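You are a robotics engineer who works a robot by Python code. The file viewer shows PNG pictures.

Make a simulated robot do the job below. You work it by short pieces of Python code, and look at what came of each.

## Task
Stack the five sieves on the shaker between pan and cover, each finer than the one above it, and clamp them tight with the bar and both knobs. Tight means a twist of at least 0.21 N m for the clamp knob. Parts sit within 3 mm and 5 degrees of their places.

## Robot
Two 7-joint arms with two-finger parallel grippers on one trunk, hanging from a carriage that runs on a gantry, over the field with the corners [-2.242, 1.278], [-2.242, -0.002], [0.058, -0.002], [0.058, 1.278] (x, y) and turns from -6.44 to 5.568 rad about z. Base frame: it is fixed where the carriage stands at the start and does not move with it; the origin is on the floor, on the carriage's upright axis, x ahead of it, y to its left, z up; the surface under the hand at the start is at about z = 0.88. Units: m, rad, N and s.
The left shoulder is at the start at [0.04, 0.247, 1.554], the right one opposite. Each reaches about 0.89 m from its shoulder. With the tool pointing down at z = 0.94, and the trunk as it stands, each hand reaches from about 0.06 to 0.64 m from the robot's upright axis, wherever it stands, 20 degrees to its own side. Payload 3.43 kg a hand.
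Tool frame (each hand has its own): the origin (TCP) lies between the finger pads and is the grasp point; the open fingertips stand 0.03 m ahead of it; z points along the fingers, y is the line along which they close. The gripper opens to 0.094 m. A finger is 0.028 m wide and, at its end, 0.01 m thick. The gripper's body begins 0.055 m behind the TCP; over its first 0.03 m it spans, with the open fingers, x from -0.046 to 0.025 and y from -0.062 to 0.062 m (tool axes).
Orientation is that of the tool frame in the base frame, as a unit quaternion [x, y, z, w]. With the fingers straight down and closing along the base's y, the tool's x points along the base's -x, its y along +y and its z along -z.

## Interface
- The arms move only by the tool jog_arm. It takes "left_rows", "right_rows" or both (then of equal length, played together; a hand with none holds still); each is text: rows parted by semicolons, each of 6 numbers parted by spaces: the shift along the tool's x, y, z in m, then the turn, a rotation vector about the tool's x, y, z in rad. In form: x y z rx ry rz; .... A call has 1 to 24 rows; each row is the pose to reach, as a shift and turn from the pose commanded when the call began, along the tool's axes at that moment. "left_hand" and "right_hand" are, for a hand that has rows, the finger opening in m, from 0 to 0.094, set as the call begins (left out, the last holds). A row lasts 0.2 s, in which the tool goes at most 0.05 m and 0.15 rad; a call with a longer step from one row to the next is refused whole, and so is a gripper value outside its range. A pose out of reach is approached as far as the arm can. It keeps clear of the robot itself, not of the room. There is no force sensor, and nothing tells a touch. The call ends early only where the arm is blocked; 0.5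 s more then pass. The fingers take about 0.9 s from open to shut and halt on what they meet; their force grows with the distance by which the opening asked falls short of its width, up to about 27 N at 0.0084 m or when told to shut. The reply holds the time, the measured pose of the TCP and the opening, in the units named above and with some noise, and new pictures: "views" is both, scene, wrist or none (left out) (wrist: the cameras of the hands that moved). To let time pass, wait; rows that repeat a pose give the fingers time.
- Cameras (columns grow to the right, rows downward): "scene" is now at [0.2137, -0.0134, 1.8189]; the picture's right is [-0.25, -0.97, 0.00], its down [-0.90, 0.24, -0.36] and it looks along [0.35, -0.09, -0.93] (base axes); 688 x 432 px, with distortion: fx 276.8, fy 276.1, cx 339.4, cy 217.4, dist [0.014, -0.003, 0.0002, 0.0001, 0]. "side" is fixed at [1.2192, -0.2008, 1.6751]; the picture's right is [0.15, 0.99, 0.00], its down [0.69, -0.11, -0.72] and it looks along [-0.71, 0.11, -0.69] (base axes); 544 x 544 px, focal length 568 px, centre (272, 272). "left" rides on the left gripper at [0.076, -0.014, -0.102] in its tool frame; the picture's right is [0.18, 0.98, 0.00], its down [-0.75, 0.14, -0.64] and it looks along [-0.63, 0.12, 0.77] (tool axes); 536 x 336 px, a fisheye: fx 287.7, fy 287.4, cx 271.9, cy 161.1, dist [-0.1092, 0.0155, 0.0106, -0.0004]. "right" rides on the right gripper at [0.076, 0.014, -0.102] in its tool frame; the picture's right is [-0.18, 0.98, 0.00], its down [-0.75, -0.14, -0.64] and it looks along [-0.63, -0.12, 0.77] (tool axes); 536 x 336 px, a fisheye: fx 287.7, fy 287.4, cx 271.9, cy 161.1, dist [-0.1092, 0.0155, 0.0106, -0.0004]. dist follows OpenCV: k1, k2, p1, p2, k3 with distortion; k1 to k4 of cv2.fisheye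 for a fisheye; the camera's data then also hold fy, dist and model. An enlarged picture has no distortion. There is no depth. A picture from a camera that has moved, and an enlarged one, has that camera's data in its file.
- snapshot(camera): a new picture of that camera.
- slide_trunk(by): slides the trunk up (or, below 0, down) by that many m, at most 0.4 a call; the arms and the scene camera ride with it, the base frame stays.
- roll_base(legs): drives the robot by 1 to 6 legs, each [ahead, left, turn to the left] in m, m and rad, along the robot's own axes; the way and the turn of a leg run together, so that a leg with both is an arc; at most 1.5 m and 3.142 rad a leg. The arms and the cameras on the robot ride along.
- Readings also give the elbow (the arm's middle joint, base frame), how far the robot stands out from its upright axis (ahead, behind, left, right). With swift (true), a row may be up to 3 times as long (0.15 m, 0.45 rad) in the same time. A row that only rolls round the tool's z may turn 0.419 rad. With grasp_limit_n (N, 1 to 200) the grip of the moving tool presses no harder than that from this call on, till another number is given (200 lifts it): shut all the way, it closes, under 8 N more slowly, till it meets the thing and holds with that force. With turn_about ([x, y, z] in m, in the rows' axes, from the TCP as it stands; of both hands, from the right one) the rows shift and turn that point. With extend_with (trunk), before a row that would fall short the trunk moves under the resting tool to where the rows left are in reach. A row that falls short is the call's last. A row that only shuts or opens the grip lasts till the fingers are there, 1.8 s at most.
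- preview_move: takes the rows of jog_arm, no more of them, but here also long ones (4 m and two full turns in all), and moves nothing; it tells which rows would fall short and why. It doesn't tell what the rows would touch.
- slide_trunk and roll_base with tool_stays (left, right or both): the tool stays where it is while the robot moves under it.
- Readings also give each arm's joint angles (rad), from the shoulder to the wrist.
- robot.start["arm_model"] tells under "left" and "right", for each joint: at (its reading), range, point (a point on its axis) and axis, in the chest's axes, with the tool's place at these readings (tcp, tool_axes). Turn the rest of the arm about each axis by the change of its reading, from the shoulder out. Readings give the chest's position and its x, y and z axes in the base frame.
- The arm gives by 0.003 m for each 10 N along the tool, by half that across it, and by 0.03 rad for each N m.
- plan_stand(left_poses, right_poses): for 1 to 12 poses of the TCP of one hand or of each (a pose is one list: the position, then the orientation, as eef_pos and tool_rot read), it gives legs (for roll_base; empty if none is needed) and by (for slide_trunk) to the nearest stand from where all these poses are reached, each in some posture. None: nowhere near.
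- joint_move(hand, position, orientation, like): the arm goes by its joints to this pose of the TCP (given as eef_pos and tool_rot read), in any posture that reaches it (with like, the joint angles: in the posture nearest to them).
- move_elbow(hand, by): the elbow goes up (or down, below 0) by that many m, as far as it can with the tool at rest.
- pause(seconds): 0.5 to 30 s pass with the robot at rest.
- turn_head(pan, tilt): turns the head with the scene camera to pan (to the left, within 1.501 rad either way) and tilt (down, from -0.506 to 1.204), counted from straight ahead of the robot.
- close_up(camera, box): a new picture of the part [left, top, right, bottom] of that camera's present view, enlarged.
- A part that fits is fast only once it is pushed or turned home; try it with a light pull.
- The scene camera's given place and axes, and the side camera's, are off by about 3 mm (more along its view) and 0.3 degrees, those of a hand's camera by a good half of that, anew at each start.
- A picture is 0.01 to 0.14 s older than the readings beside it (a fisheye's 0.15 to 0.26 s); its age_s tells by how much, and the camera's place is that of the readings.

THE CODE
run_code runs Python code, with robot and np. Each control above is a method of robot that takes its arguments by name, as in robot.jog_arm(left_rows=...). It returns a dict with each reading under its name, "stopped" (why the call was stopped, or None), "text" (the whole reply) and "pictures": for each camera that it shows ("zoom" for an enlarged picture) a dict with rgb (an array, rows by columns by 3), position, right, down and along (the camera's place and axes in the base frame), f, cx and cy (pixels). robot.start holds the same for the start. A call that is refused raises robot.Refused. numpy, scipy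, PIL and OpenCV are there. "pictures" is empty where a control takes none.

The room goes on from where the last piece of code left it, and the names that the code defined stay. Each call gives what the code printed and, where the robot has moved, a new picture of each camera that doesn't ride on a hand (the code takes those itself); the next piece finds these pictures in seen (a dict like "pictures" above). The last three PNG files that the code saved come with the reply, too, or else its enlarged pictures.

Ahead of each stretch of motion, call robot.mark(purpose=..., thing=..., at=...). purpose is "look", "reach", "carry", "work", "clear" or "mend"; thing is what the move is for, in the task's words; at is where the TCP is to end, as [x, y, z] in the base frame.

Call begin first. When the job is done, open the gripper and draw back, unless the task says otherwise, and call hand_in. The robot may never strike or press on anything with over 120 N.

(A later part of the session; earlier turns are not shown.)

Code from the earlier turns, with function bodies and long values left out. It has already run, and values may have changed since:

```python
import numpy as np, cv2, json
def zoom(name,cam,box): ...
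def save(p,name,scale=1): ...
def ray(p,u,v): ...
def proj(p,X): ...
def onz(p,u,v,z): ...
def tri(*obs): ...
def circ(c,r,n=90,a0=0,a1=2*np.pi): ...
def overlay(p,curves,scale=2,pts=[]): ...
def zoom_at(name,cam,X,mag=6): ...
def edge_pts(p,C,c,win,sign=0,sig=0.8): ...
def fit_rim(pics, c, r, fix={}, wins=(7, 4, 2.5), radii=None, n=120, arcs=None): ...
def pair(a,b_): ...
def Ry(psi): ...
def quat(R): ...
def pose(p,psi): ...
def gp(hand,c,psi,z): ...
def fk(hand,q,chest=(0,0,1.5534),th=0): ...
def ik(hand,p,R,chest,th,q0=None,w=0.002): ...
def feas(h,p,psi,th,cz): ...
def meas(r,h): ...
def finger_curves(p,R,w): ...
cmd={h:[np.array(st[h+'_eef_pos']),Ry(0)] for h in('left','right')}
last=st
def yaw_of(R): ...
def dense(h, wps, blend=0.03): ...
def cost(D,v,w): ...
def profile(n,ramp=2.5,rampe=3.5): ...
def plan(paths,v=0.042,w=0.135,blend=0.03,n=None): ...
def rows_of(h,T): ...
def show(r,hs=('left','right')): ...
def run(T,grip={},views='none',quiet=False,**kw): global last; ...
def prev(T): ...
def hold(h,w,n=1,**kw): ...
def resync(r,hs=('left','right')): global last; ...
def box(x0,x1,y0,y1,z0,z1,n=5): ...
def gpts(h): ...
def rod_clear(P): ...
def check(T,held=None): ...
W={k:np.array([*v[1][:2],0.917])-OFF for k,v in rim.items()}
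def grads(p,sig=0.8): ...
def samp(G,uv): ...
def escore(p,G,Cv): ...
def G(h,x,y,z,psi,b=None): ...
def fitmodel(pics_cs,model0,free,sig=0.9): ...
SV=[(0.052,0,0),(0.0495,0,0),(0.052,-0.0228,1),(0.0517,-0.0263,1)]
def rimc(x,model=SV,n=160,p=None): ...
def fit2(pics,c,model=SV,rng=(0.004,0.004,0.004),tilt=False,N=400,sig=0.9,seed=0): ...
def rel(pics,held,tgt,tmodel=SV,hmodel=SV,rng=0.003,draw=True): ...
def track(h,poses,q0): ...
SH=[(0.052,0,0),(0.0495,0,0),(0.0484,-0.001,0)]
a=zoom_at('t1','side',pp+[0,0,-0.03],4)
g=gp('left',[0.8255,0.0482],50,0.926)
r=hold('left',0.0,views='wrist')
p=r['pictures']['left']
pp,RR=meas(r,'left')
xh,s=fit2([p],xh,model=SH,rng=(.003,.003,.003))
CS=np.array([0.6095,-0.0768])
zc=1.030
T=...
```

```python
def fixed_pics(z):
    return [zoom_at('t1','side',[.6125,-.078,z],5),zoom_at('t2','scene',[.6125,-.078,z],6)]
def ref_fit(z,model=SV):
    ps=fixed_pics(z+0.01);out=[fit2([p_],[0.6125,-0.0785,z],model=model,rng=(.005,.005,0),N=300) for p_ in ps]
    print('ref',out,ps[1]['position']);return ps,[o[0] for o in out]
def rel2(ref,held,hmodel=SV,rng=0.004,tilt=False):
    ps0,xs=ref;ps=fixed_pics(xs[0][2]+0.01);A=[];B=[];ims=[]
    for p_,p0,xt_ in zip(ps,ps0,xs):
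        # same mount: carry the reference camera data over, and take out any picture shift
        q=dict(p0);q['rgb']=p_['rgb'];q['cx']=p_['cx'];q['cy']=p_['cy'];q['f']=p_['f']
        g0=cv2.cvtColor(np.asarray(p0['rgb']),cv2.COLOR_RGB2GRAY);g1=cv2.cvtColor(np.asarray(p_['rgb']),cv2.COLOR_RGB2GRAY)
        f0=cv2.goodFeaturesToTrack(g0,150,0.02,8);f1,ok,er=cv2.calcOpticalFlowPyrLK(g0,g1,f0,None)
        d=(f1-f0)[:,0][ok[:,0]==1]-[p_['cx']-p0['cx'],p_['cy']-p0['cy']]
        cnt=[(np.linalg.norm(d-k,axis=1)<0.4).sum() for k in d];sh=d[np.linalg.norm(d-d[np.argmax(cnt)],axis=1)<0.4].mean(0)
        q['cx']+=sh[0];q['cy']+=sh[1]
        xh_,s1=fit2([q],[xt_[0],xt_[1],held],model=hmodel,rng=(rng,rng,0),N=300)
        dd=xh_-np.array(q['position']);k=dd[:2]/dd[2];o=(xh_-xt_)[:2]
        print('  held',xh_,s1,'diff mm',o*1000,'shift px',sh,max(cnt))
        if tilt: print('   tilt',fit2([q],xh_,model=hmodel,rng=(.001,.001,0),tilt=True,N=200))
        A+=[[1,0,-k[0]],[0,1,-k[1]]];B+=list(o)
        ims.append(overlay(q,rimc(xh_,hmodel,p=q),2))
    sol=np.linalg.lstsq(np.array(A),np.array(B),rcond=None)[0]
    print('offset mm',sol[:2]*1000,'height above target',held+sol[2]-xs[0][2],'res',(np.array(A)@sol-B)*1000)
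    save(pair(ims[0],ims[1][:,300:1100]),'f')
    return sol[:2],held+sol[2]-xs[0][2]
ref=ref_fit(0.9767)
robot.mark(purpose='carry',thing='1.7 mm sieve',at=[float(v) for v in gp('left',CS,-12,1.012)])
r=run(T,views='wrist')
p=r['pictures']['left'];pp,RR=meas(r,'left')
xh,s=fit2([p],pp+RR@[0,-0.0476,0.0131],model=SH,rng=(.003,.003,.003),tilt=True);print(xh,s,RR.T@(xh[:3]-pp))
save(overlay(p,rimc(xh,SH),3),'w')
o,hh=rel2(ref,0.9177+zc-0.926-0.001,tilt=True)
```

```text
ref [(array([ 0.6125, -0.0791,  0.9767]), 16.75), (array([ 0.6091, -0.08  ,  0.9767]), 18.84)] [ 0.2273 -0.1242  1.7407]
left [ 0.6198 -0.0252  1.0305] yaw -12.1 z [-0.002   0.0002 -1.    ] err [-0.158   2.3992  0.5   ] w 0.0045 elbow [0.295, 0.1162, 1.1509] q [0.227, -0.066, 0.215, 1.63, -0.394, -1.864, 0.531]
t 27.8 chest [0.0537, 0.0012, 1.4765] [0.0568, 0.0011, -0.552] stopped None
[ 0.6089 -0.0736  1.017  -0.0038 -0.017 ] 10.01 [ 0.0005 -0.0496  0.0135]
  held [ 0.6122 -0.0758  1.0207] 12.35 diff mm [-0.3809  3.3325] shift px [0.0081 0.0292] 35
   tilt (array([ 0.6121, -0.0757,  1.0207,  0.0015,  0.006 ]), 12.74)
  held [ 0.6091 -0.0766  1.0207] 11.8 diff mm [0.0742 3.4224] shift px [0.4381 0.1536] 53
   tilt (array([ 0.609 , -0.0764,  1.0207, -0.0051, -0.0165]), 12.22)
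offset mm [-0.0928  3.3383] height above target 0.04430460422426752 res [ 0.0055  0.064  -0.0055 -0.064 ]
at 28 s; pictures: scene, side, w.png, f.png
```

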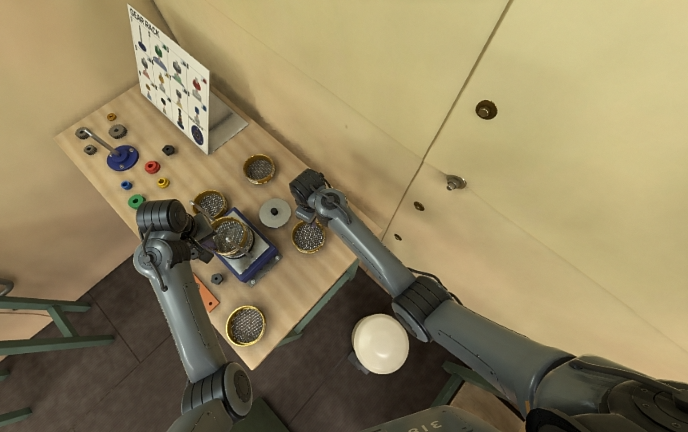

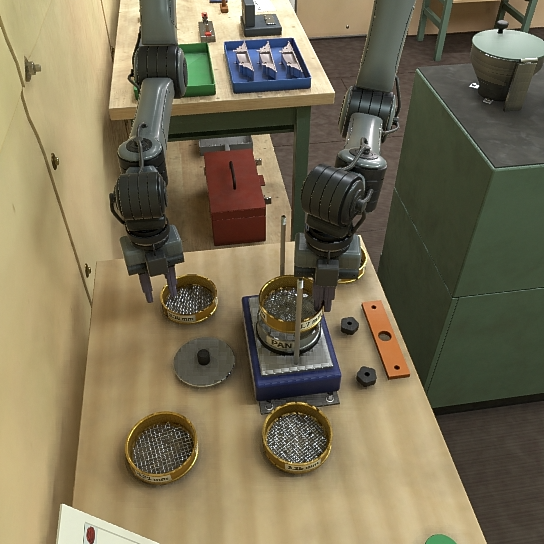

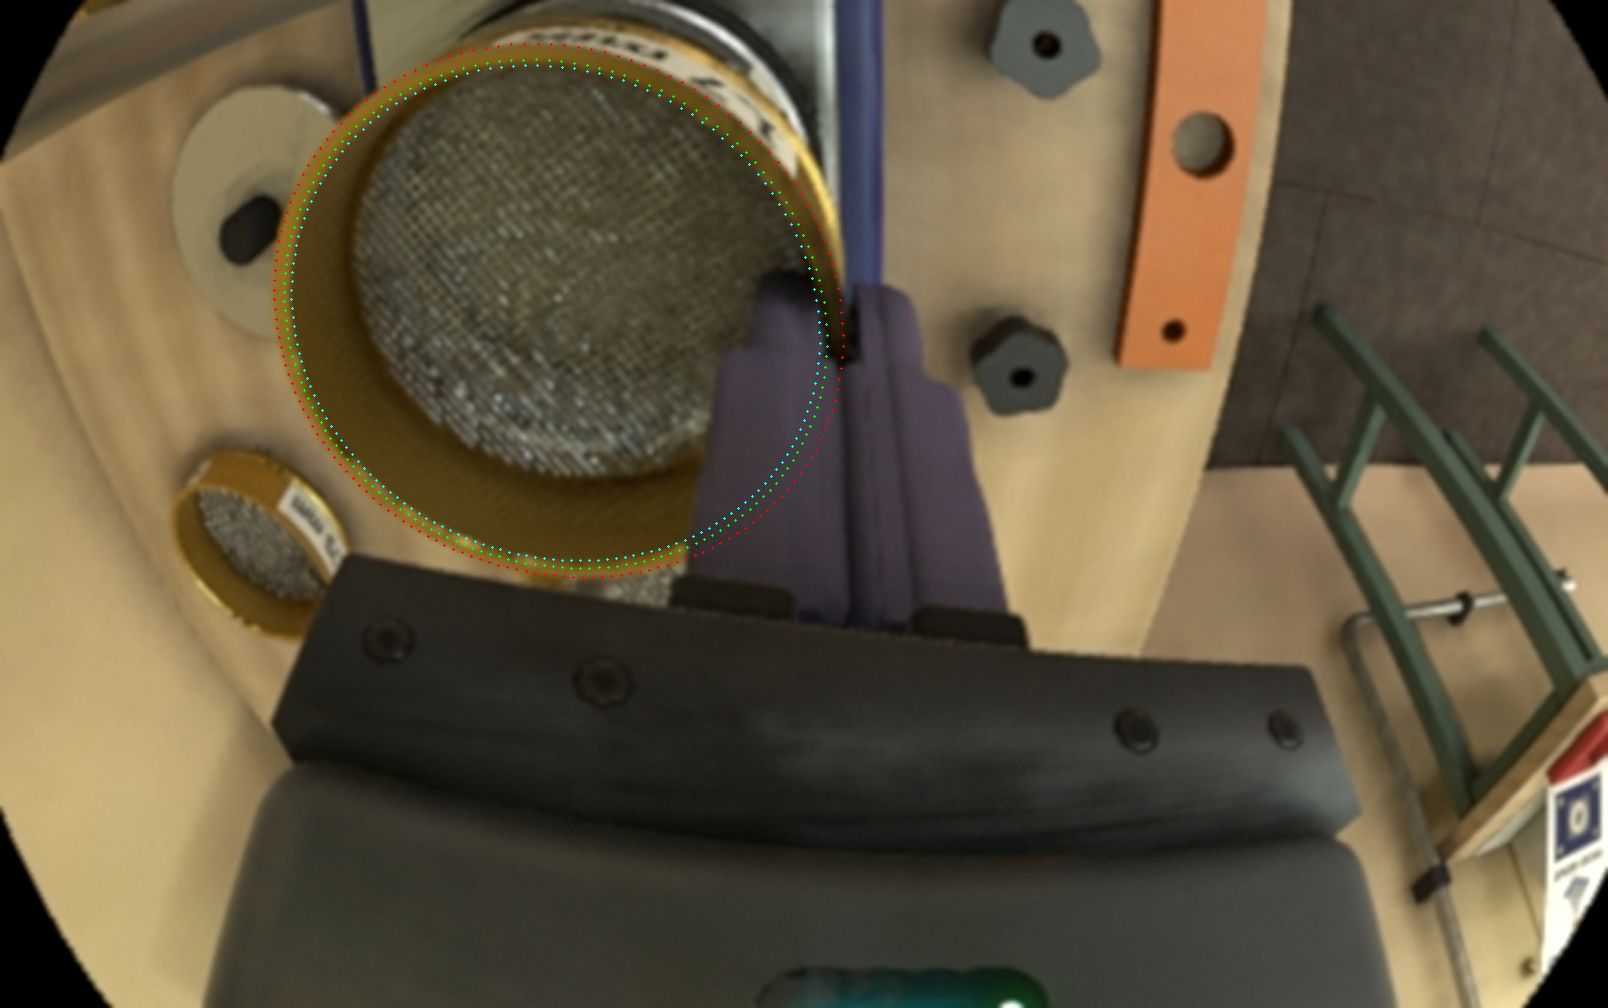

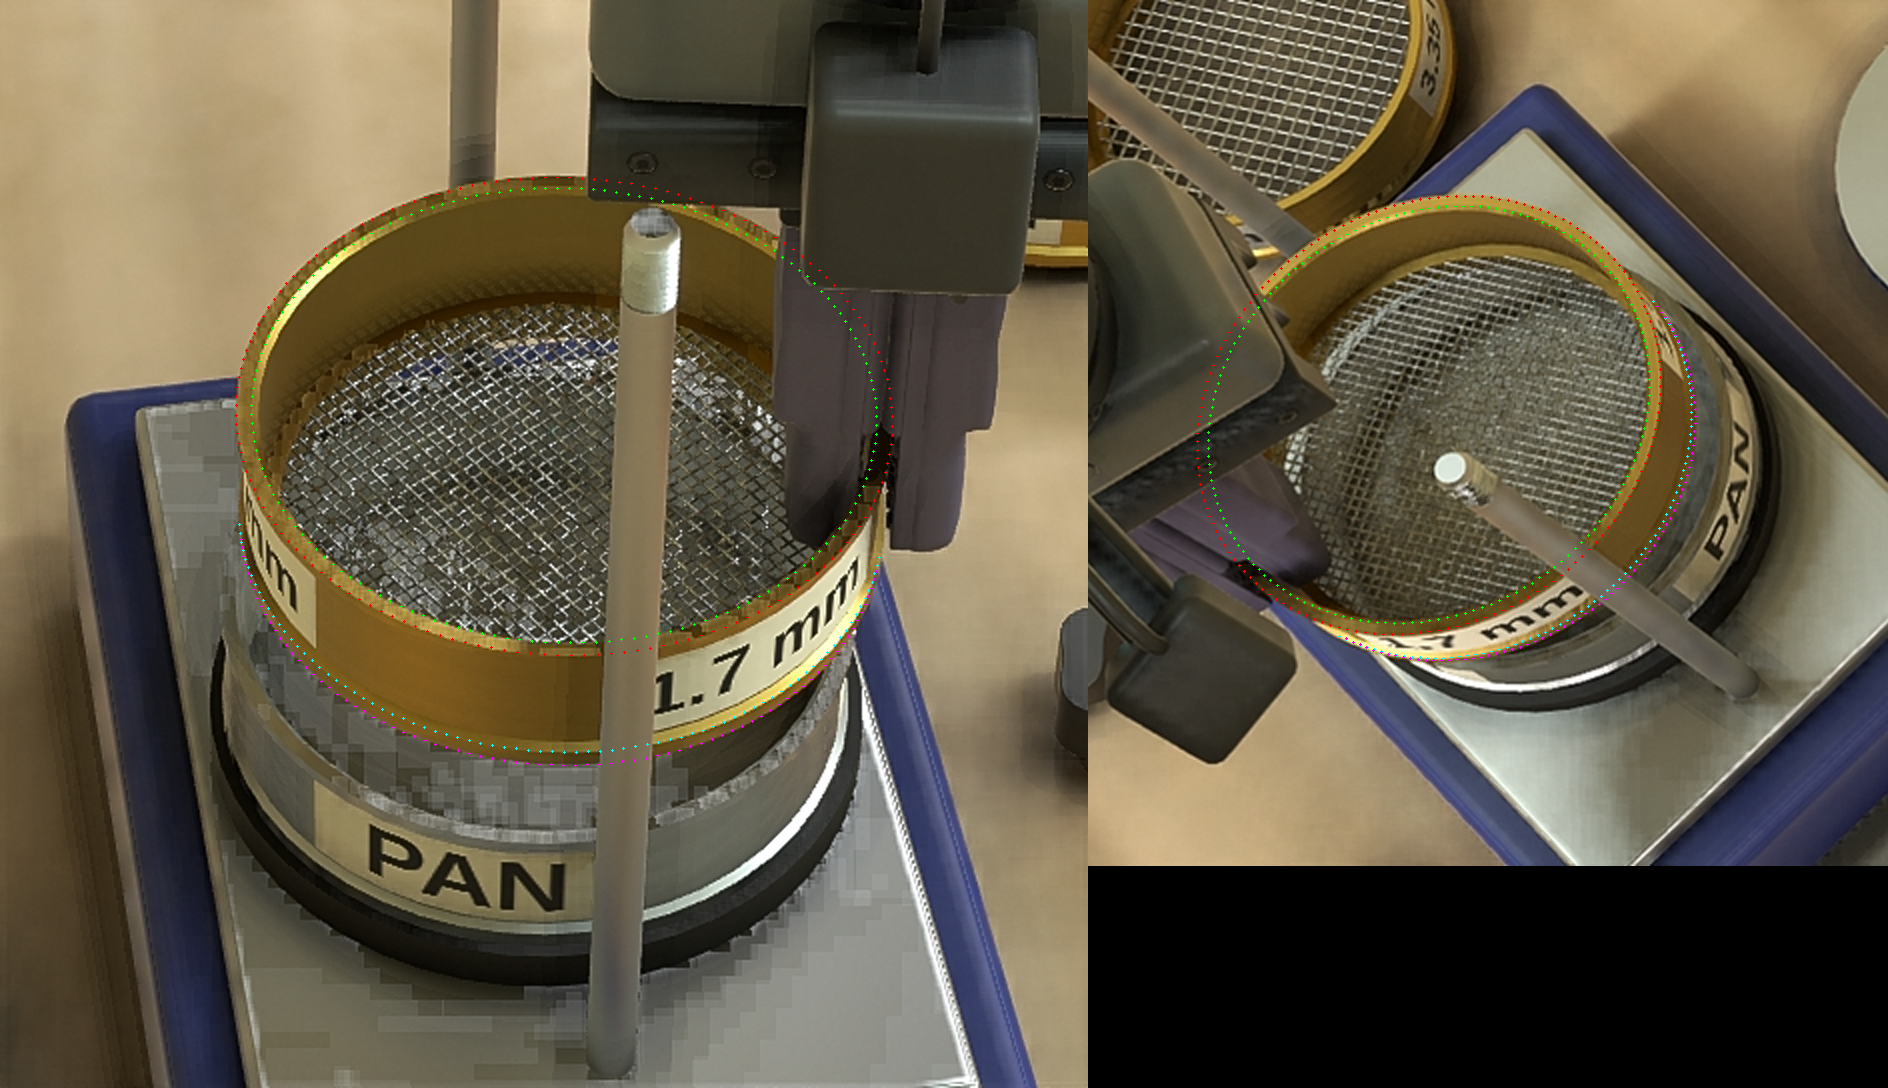

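```python
p=robot.snapshot(camera='left')['pictures']['left'];print(p['position'],r['pictures']['left']['position'])
o,hh=rel2(ref,1.0207)
```

```text
[ 0.542  -0.0238  1.1328] [ 0.542  -0.0238  1.1328]
  held [ 0.6122 -0.0758  1.0207] 12.34 diff mm [-0.3809  3.3424] shift px [0.0087 0.0301] 35
  held [ 0.6091 -0.0766  1.0207] 11.82 diff mm [0.0717 3.4227] shift px [0.4382 0.1535] 53
offset mm [-0.0943  3.3435] height above target 0.044303473471388854 res [ 0.0051  0.0591 -0.0051 -0.0591]
at 28 s; pictures: f.png
```

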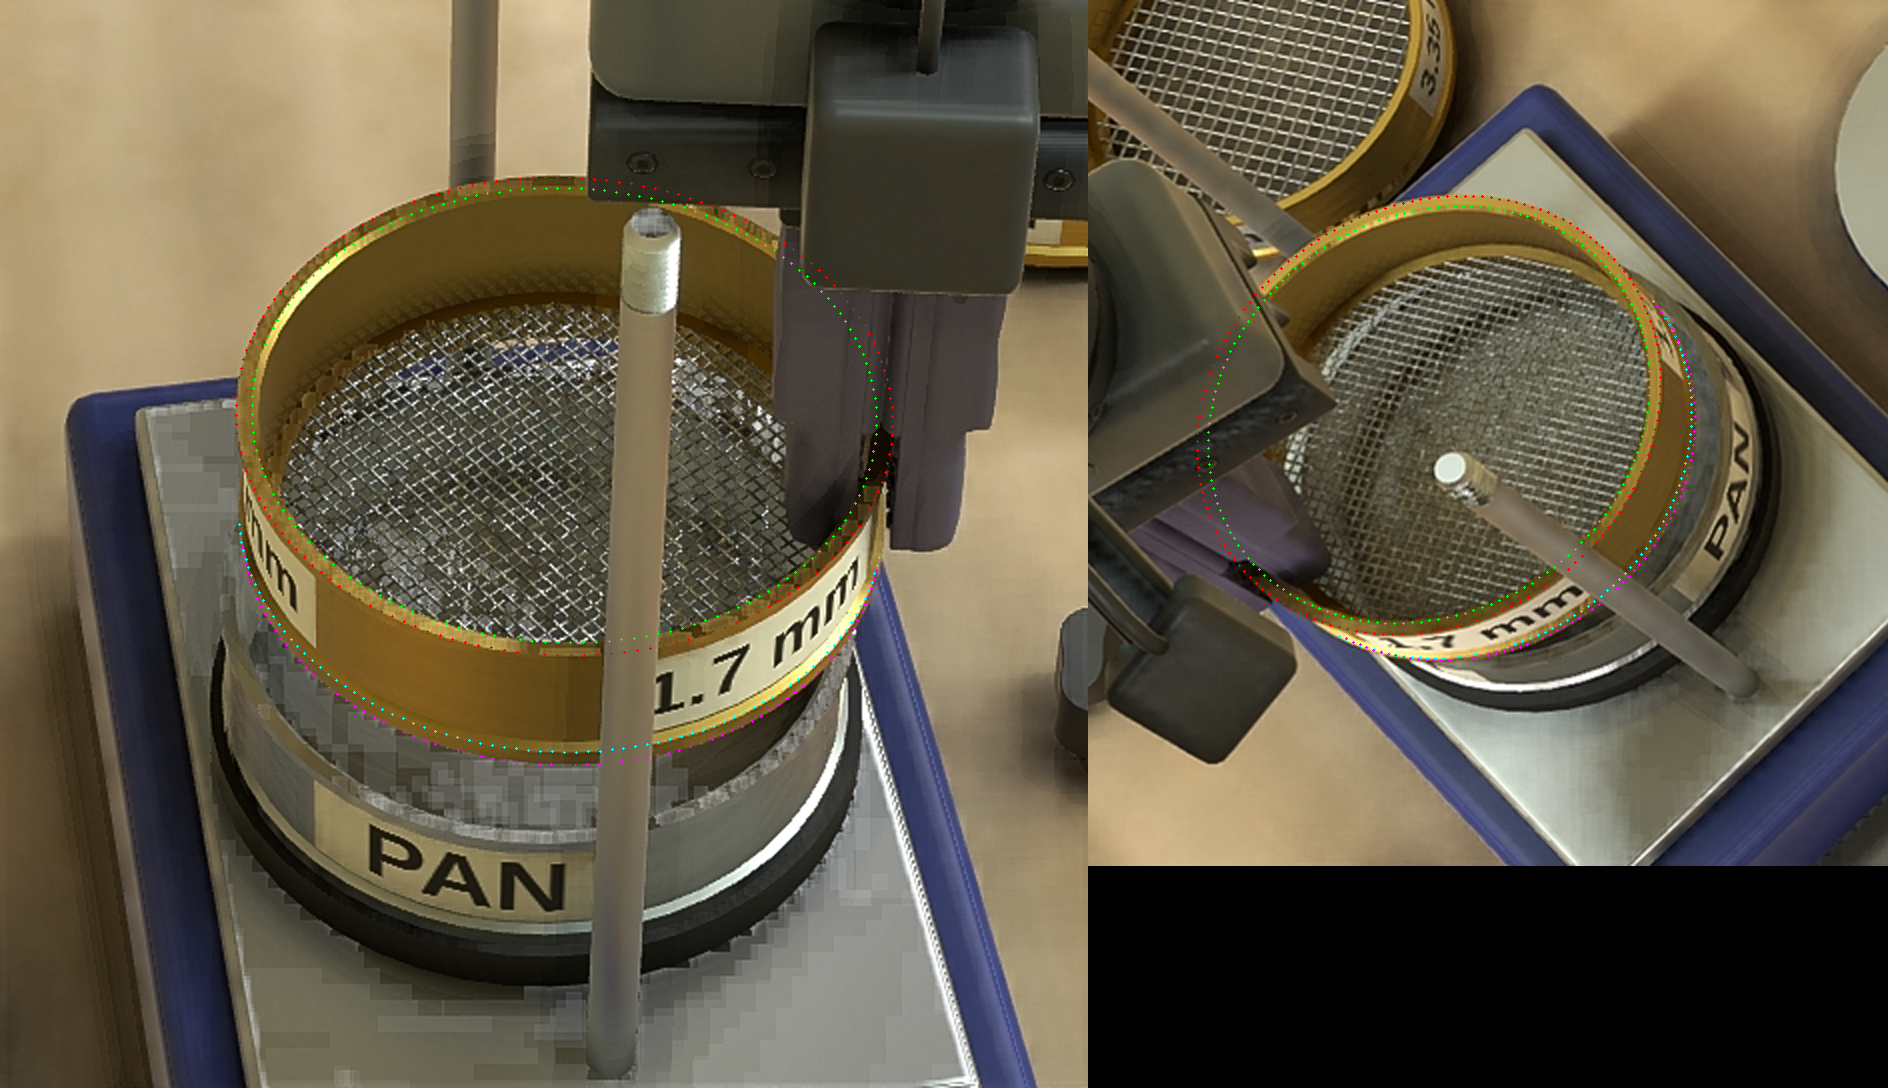

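```python
def seat(h,o,hh,psi,pitch=0.0263,press=0.0007):
    tp=cmd[h][0]+[-o[0],-o[1],-(hh-pitch)-press]
    mid=np.r_[tp[:2],cmd[h][0][2]-0.004]
    return run(plan({h:[(mid,psi,0.002),(tp,psi)]},v=0.007),views='wrist')
r=seat('left',o,hh,-12)
o2,h2=rel2(ref,1.003,rng=0.002,tilt=True)
```

```text
left [ 0.6186 -0.0302  1.0116] yaw -12.2 z [-0.0002 -0.002  -1.    ] err [-1.4523  0.7427  0.3035] w 0.0045 elbow [0.298, 0.123, 1.1519] q [0.223, -0.051, 0.192, 1.58, -0.389, -1.806, 0.546]
t 29.3 chest [0.0541, 0.0008, 1.4774] [0.0568, 0.0012, -0.552] stopped None
  held [ 0.6129 -0.0805  1.003 ] 11.71 diff mm [ 0.4113 -1.3734] shift px [-0.5879  0.0167] 13
   tilt (array([ 0.613 , -0.0805,  1.003 , -0.0049,  0.0039]), 11.9)
  held [ 0.6091 -0.0814  1.003 ] 12.19 diff mm [ 0.0201 -1.4653] shift px [ 1.3748 -0.5268] 56
   tilt (array([ 0.6089, -0.0813,  1.003 , -0.0125, -0.0128]), 12.49)
offset mm [ 0.1642 -1.3876] height above target 0.026031934421101632 res [-0.0053 -0.0622  0.0053  0.0622]
at 29 s; pictures: scene, side, f.png
```

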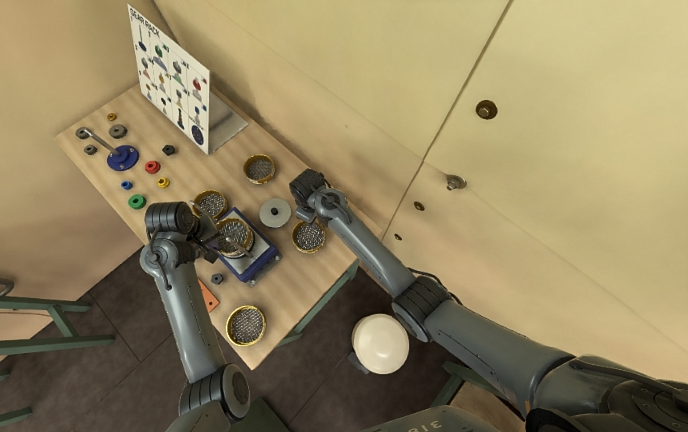

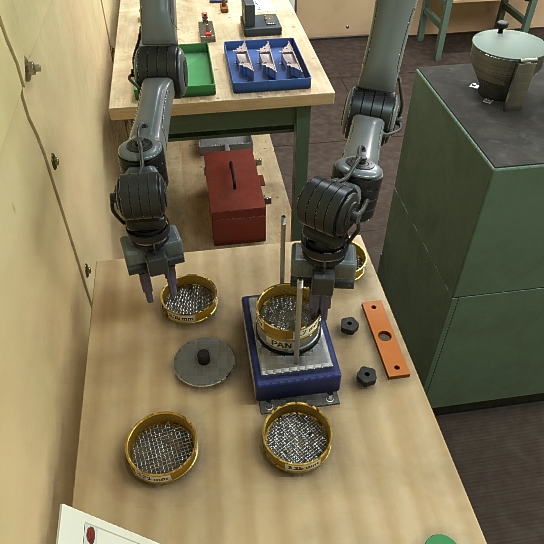

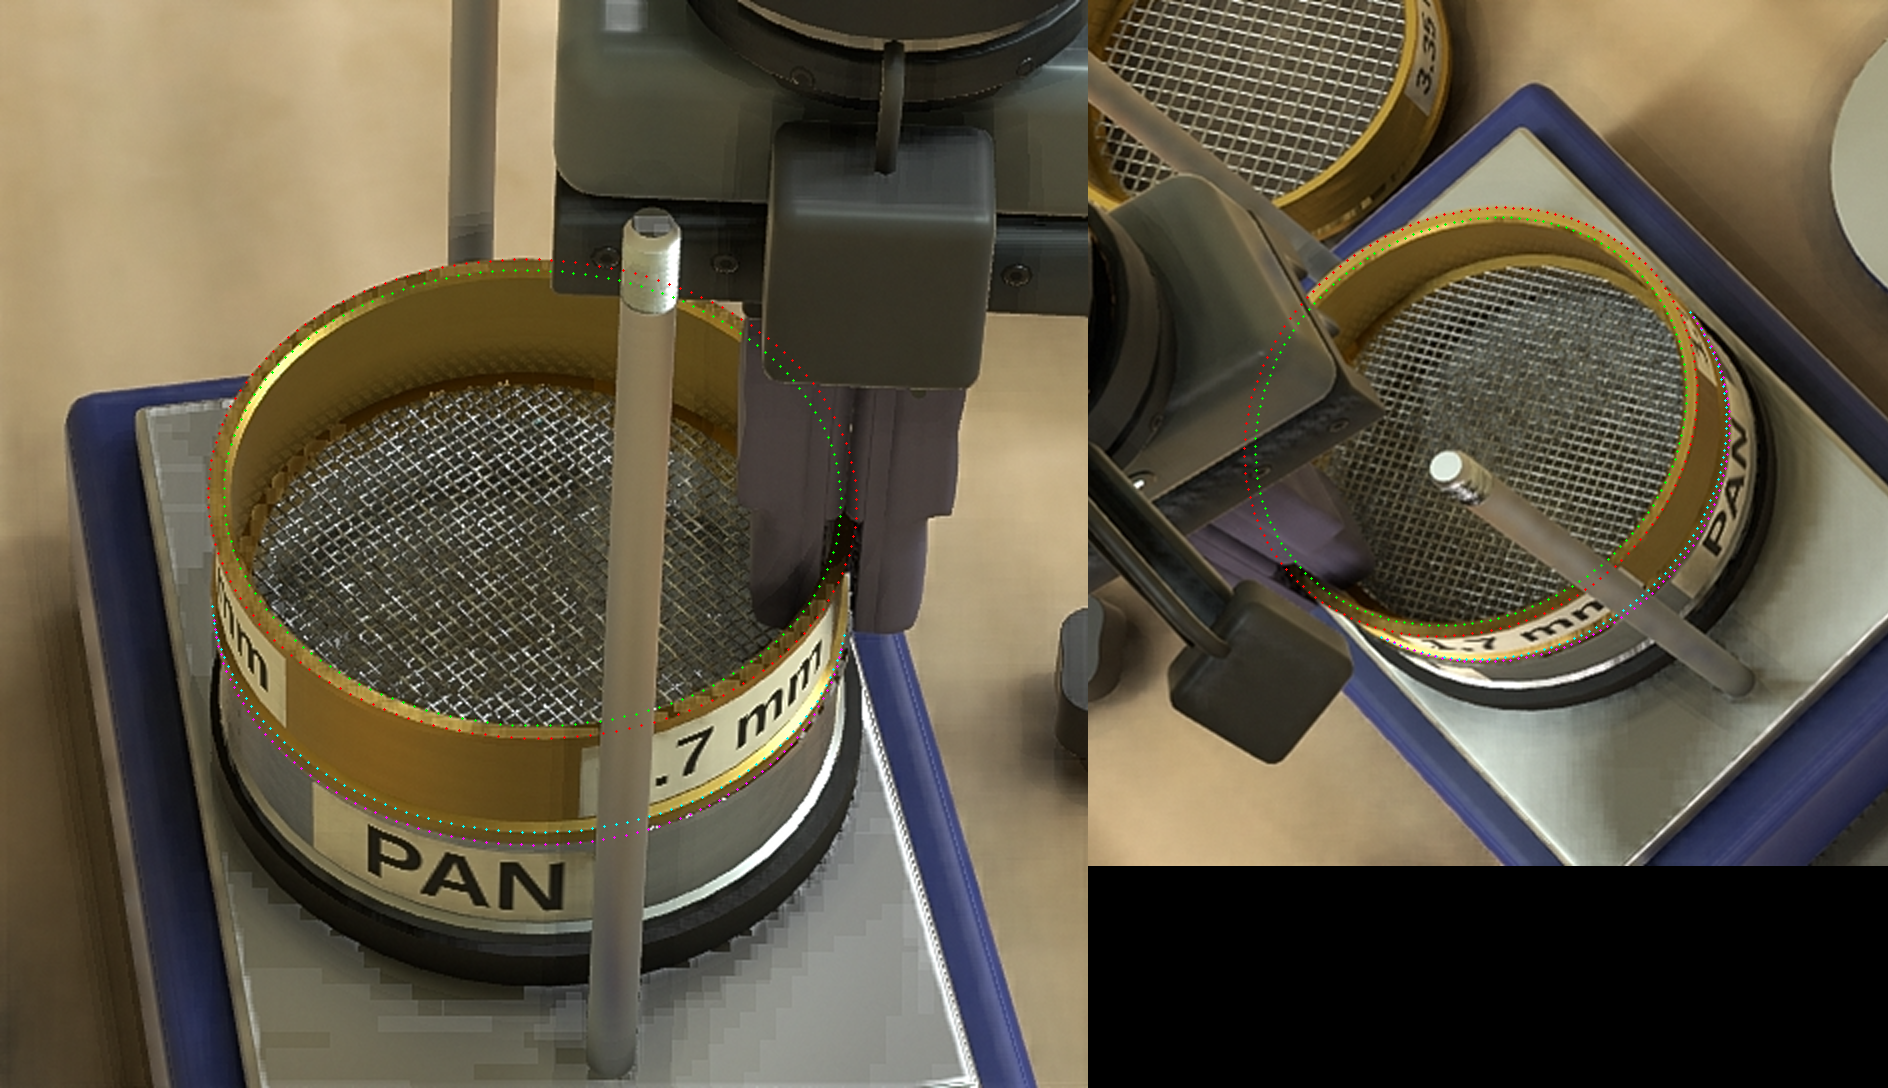

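```python
run(plan({'left':[(cmd['left'][0]+[-0.0001,0.0014,0.0003],-12)]}),quiet=True)
hL=gp('left',W['6.3'],0,1.04)+[0.06,0.06,0]
robot.mark(purpose='clear',thing='1.7 mm sieve',at=[float(v) for v in hL])
hold('left',0.024,quiet=True)
# look ahead, without moving: how the next stand suits both arms
ch=(0.054,0,1.476)
for nm,hLx in [('a',np.array([0.47,0.17,1.03])),('b',np.array([0.45,0.12,1.0]))]:
    ps=[(hLx,0,ch,t) for t in np.linspace(-0.56,0.65,6)]
    for q_,e,P in track('left',ps,last['left_joint angles']): print(nm,q_,round(e,4),P[3])
ps=[(cmd['right'][0],12,ch,t) for t in np.linspace(-0.56,0.65,6)]
ps+=[(gp('right',W['2.36'],12,0.926),12,ch,0.65)]
for cz in (1.476,1.53,1.56):
    ch=(0.054,0,cz)
    ps2=ps+[(gp('right',[.6,-.17],12,1.056),12,ch,0.65),(gp('right',CS,12,1.056),12,ch,0.65),(gp('right',W['3.35'],5,0.926),5,ch,0.65),(gp('right',CS,12,1.082),12,ch,0.65),(gp('right',W['4.75'],-20,0.926),-20,ch,0.65),(gp('right',CS,12,1.109),12,ch,0.65)]
    for q_,e,P in track('right',ps2,last['right_joint angles'])[(0 if cz<1.5 else 7):]: print(cz,q_,round(e,4),P[3],P[4])
```

```text
a [-0.2641 -0.3275  0.6333  2.2446 -0.3503 -1.8535  0.2004] 0.0 [0.1184 0.1423 1.154 ]
a [-0.1766 -0.2117  0.3408  2.107  -0.4393 -1.8966  0.3607] 0.0 [0.1218 0.1727 1.1426]
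a [-0.0454 -0.1647  0.0859  1.9329 -0.497  -1.9112  0.4542] 0.0 [0.1245 0.1885 1.1403]
a [ 0.0937 -0.1783 -0.1409  1.7315 -0.5352 -1.8932  0.5053] 0.0 [0.1245 0.1961 1.1477]
a [ 0.2253 -0.2401 -0.3452  1.5082 -0.5569 -1.8436  0.526 ] 0.0 [0.1224 0.1988 1.1643]
a [ 0.3437 -0.343  -0.532   1.2643 -0.5605 -1.7637  0.5187] 0.0 [0.1192 0.1969 1.1897]
b [-0.3773 -0.2637  0.4206  2.1934 -0.3951 -1.7557  0.4615] 0.0 [0.0976 0.1735 1.1583]
b [-0.2477 -0.1496  0.1581  2.0524 -0.4615 -1.8065  0.5775] 0.0 [0.1049 0.1944 1.143 ]
b [-0.0952 -0.1168 -0.0758  1.881  -0.5097 -1.8253  0.6368] 0.0 [0.1085 0.2008 1.1384]
b [ 0.0512 -0.1446 -0.2879  1.6871 -0.5441 -1.8114  0.6624] 0.0 [0.1087 0.2004 1.144 ]
b [ 0.1807 -0.2173 -0.4819  1.4758 -0.5646 -1.7675  0.6633] 0.0 [0.1067 0.196  1.1586]
b [ 0.2888 -0.3267 -0.6622  1.2493 -0.5695 -1.6963  0.6406] 0.0 [0.1039 0.1877 1.1814]
1.476 [ 0.4031 -0.1795 -0.3957  1.1353 -0.1043 -1.5744 -0.2326] 0.0 [ 0.1281 -0.2516  1.1827] [ 0.4089 -0.2875  1.1525]
1.476 [ 0.236  -0.0559 -0.2029  1.4095 -0.0762 -1.652  -0.2412] 0.0 [ 0.1262 -0.2564  1.1546] [ 0.4092 -0.2869  1.1464]
1.476 [ 0.0605 -0.003   0.0351  1.6326 -0.0423 -1.693  -0.2784] 0.0 [ 0.1267 -0.2525  1.1397] [ 0.4097 -0.284   1.1432]
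1.476 [-0.1018 -0.0341  0.3156  1.8112 -0.0053 -1.7037 -0.3556] 0.0 [ 0.129  -0.2351  1.1358] [ 0.4104 -0.2781  1.1424]
1.476 [-0.2019 -0.1473  0.6396  1.9416  0.0352 -1.6922 -0.4905] 0.0 [ 0.1363 -0.1985  1.14  ] [ 0.4125 -0.2678  1.1433]
1.476 [-0.1829 -0.2904  1.025   2.0164  0.0896 -1.6749 -0.6989] 0.0 [ 0.1562 -0.1418  1.1464] [ 0.4185 -0.2528  1.1446]
1.476 [-0.1715 -0.2977  1.0377  1.9157  0.0864 -1.5732 -0.7094] 0.0 [ 0.1576 -0.1379  1.1464] [ 0.4169 -0.2517  1.1159]
1.476 [-0.0149  0.0221  0.7453  1.9571  0.0694 -1.9618 -0.3689] 0.0 [ 0.2664 -0.1837  1.1375] [ 0.5391 -0.2077  1.2162]
1.476 [ 0.0125  0.041   0.4971  1.9277  0.0796 -1.9591 -0.131 ] 0.0 [ 0.2774 -0.1755  1.1385] [ 0.5478 -0.1316  1.2164]
1.476 [ 0.4743  0.2933  0.5303  0.8611  0.0574 -1.4122 -0.093 ] 0.0001 [ 0.4386 -0.1589  1.2039] [ 0.7128 -0.1442  1.1284]
1.476 [ 0.0287  0.017   0.5312  1.9758  0.0004 -1.9771 -0.0913] 0.0128 [ 0.277  -0.1668  1.1385] [ 0.5447 -0.1349  1.2303]
1.476 [ 0.315   0.4095  0.8985  0.9245  0.0483 -1.4352 -0.0115] 0.0001 [ 0.419  -0.2293  1.1958] [ 0.682  -0.3139  1.1267]
1.476 [ 0.0259  0.015   0.5316  2.0239 -0.0003 -1.9771 -0.091 ] 0.0306 [ 0.2759 -0.1668  1.1383] [ 0.5392 -0.1356  1.2421]
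1.53 [-0.0413 -0.0019  0.7334  1.8426  0.1106 -1.8119 -0.4   ] 0.0 [ 0.2544 -0.1823  1.1905] [ 0.5359 -0.2048  1.2274]
1.53 [-0.0199  0.028   0.4782  1.8131  0.1438 -1.8105 -0.1771] 0.0 [ 0.266  -0.178   1.1913] [ 0.544  -0.1284  1.2275]
1.53 [ 0.5819  0.3465  0.5128  0.5122  0.0585 -1.1777 -0.101 ] 0.0001 [ 0.4684 -0.1568  1.2831] [ 0.7177 -0.1436  1.1461]
1.53 [-0.0002  0.0192  0.5092  1.8717  0.0552 -1.8811 -0.1214] 0.0 [ 0.2696 -0.1726  1.1916] [ 0.5458 -0.1325  1.2482]
1.53 [ 0.3793  0.4793  0.8794  0.6218  0.0352 -1.2231 -0.0034] 0.0001 [ 0.4424 -0.237   1.2684] [ 0.6855 -0.3158  1.1428]
1.53 [ 0.0368 -0.0028  0.5567  1.9258 -0.0579 -1.956  -0.0621] 0.0 [ 0.2753 -0.1606  1.1924] [ 0.5483 -0.1366  1.2697]
1.56 [-0.0451 -0.0115  0.7297  1.7692  0.137  -1.7292 -0.4244] 0.0 [ 0.2514 -0.1804  1.2203] [ 0.535  -0.2027  1.2337]
1.56 [-0.0251  0.02    0.471   1.7391  0.1871 -1.7283 -0.2148] 0.0 [ 0.2629 -0.1767  1.221 ] [ 0.5427 -0.1255  1.2338]
1.56 [ 0.7033  0.4169  0.4484  0.1862  0.0035 -0.9737 -0.0426] 0.0077 [ 0.4991 -0.1587  1.3461] [ 0.7174 -0.1479  1.1636]
1.56 [ 0.2146  1.0417 -0.4249  1.6466 -1.4361 -0.5275  2.2214] 0.0001 [ 0.4609 -0.3591  1.3881] [ 0.6498 -0.1516  1.3395]
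1.56 [ 0.719   0.7545 -2.3262  0.1955 -0.1774  0.7784  2.9719] 0.0022 [ 0.49   -0.2485  1.3484] [ 0.7045 -0.3133  1.1727]
1.56 [ 1.5563  1.2445 -2.1757  1.8007 -0.9656 -0.137   2.5262] 0.0001 [ 0.5297 -0.3404  1.5403] [ 0.6298 -0.1301  1.3764]
at 30 s; pictures: scene, side
```

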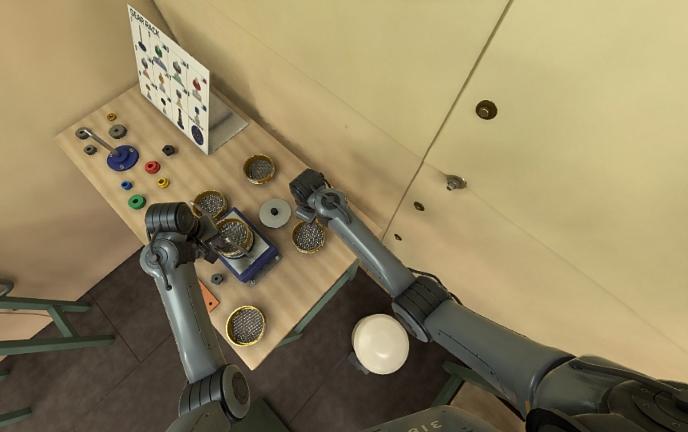

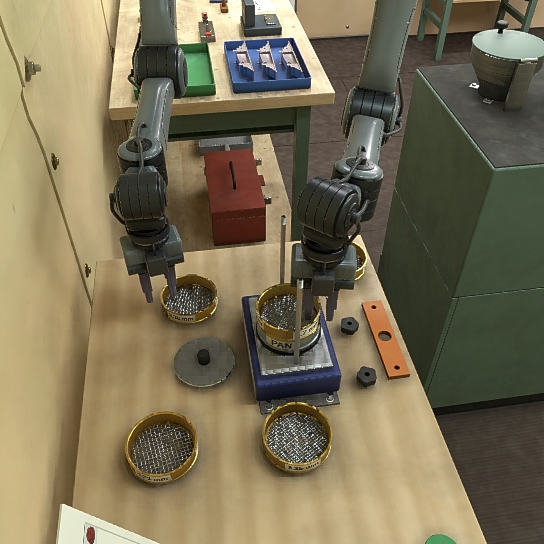

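```python
hL=gp('left',W['6.3'],-12,0.975)
robot.mark(purpose='clear',thing='1.7 mm sieve',at=[float(v) for v in hL])
up=cmd['left'][0]+[0,0,0.042]
T=plan({'left':[(up,-12,0.018),(np.array([0.58,0.05,1.045]),-12,0.05),(hL,-12)]});check(T);prev(T)
r=run(T,{'left':0.032})
ref=ref_fit(1.0028)
g=gp('right',W['2.36'],12,0.926)
robot.mark(purpose='reach',thing='2.36 mm sieve',at=[float(v) for v in g])
r=robot.roll_base(legs=[[0,0,1.21]],tool_stays='both');show(r);resync(r)
p=robot.snapshot(camera='right')['pictures']['right'];pp,RR=meas(r,'right')
xh,s=fit2([p],W['2.36']+[-0.005,0,0.002],model=SH,rng=(.005,.005,.005));print(xh,s,W['2.36'])
save(overlay(p,rimc(xh,SH),2),'w')
```

```text
left gripper-rod 0.022
{'left': 11} left hand would fall short: row 4, 5, 6 (row 4: the arm would meet the robot's body; short by 0.021 m and 0.0 rad; another posture of the arm reaches the last pose; with extend_with the robot looks for a place from which the rows are in reach)
left [0.5987 0.011  1.0508] yaw -12.2 z [-0.0002 -0.002  -1.    ] err [ 173.7985 -100.787    75.8   ] w 0.0315 elbow [0.2702, 0.1173, 1.1454] q [0.162, -0.124, 0.325, 1.794, -0.466, -1.948, 0.476]
t 31.7 chest [0.054, 0.0004, 1.4767] [0.0569, 0.0011, -0.552] stopped None
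ref [(array([ 0.6129, -0.0806,  1.0028]), 14.14), (array([ 0.6086, -0.0807,  1.0028]), 14.98)] [ 0.2275 -0.1241  1.7404]
left [0.5988 0.0055 1.049 ] yaw -12.7 z [ 0.0018 -0.0022 -1.    ] err [ 173.8985 -106.287    74.    ] w 0.0315 elbow [0.2796, 0.1523, 1.1914] q [0.45, -0.211, -0.187, 1.304, -0.457, -1.808, 0.567]
right [ 0.4832 -0.2952  0.9615] yaw 11.3 z [ 0.0002 -0.002  -1.    ] err [-3.9 -5.8 -1.2] w 0.0316 elbow [0.1227, -0.2504, 1.1378] q [0.056, -0.003, 0.051, 1.637, -0.061, -1.691, -0.271]
t 35.9 chest [0.0538, 0.0005, 1.4767] [0.0493, 0.0004, -0.078] stopped None
[ 0.4698 -0.2426  0.9138] 14.1 [ 0.4751 -0.24    0.914 ]
at 36 s; pictures: scene, side, w.png
```

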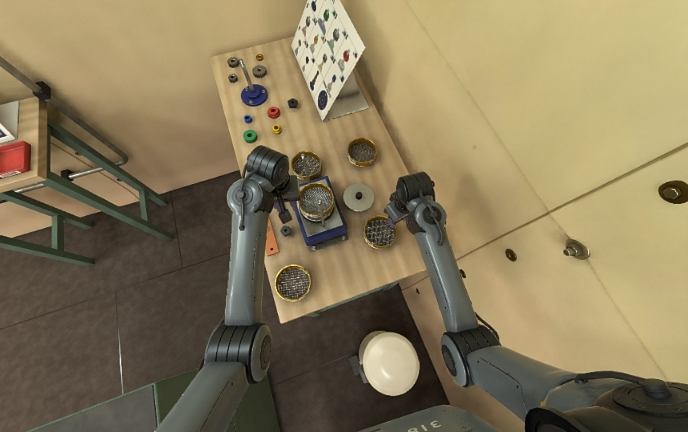

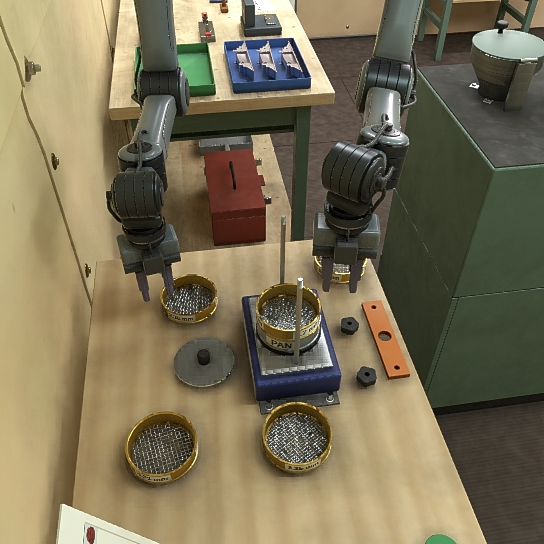

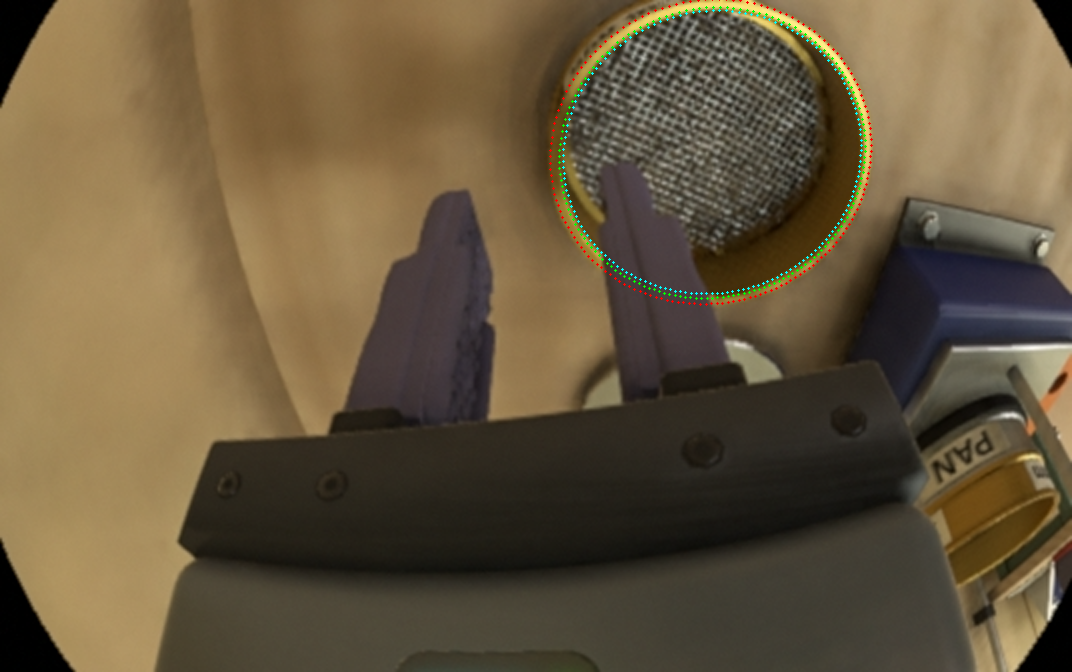

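```python
print(r['text'])
_run=run
def run(T,grip={},**kw):
    t=robot.preview_move(**{h+'_rows':rows_of(h,x[:24]) for h,x in T.items()})['text']
    if 'every row is in reach' not in t: raise RuntimeError(t)
    r=_run(T,grip,**kw)
    for h in T:
        if np.linalg.norm(np.array(r[h+'_eef_pos'])-cmd[h][0])>0.008:
            print(r['text']);resync(r,(h,));raise RuntimeError('short')
    return r
ref=ref_fit(1.0028)
save(pair(overlay(ref[0][0],rimc(ref[1][0],p=ref[0][0]),2),overlay(ref[0][1],rimc(ref[1][1],p=ref[0][1]),2)[:,300:1100]),'f')
print(fit2([ref[0][0]],[.6125,-.0791,.9767],model=[(0.052,-0.0228,1),(0.0517,-0.0263,1)],rng=(.001,.001,0)))
T=plan({'left':[(np.array([0.56,0.07,1.04]),-12,0.05),(hL,-12)]});check(T);prev(T)
```

```text
time_s: 35.9
left_eef_pos: [0.5988, 0.0055, 1.049]
left_tool_rot: [0.111, 0.994, -0.001, 0.001]
left_gripper_width: 0.0315
left_joint angles: [0.45, -0.211, -0.187, 1.304, -0.457, -1.808, 0.567]
left_elbow: [0.2796, 0.1523, 1.1914]
right_eef_pos: [0.4832, -0.2952, 0.9615]
right_tool_rot: [-0.098, 0.995, -0.001, 0.0]
right_gripper_width: 0.0316
right_joint angles: [0.056, -0.003, 0.051, 1.637, -0.061, -1.691, -0.271]
right_elbow: [0.1227, -0.2504, 1.1378]
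trunk travel left (down, up): [-0.628, 0.153]
robot x, y, heading: [0.0493, 0.0004, -0.078]
stands out: [0.598, 0.094, 0.314, 0.313]
chest position: [0.0538, 0.0005, 1.4767]
chest axes: [[0.9966, -0.0822, 0.0], [0.0822, 0.9966, 0.0], [0.0, 0.0, 1.0]]
head pan, tilt: [-0.257, 1.204]
cut short: leg 1
ref [(array([ 0.613 , -0.0805,  1.0028]), 16.17), (array([ 0.6117, -0.0791,  1.0028]), 14.66)] [ 0.2652 -0.0308  1.7404]
(array([ 0.6125, -0.0796,  0.9767]), 5.85)
left gripper-rod 0.043
{'left': 9} every row is in reach
at 36 s; pictures: scene, side, f.png
```

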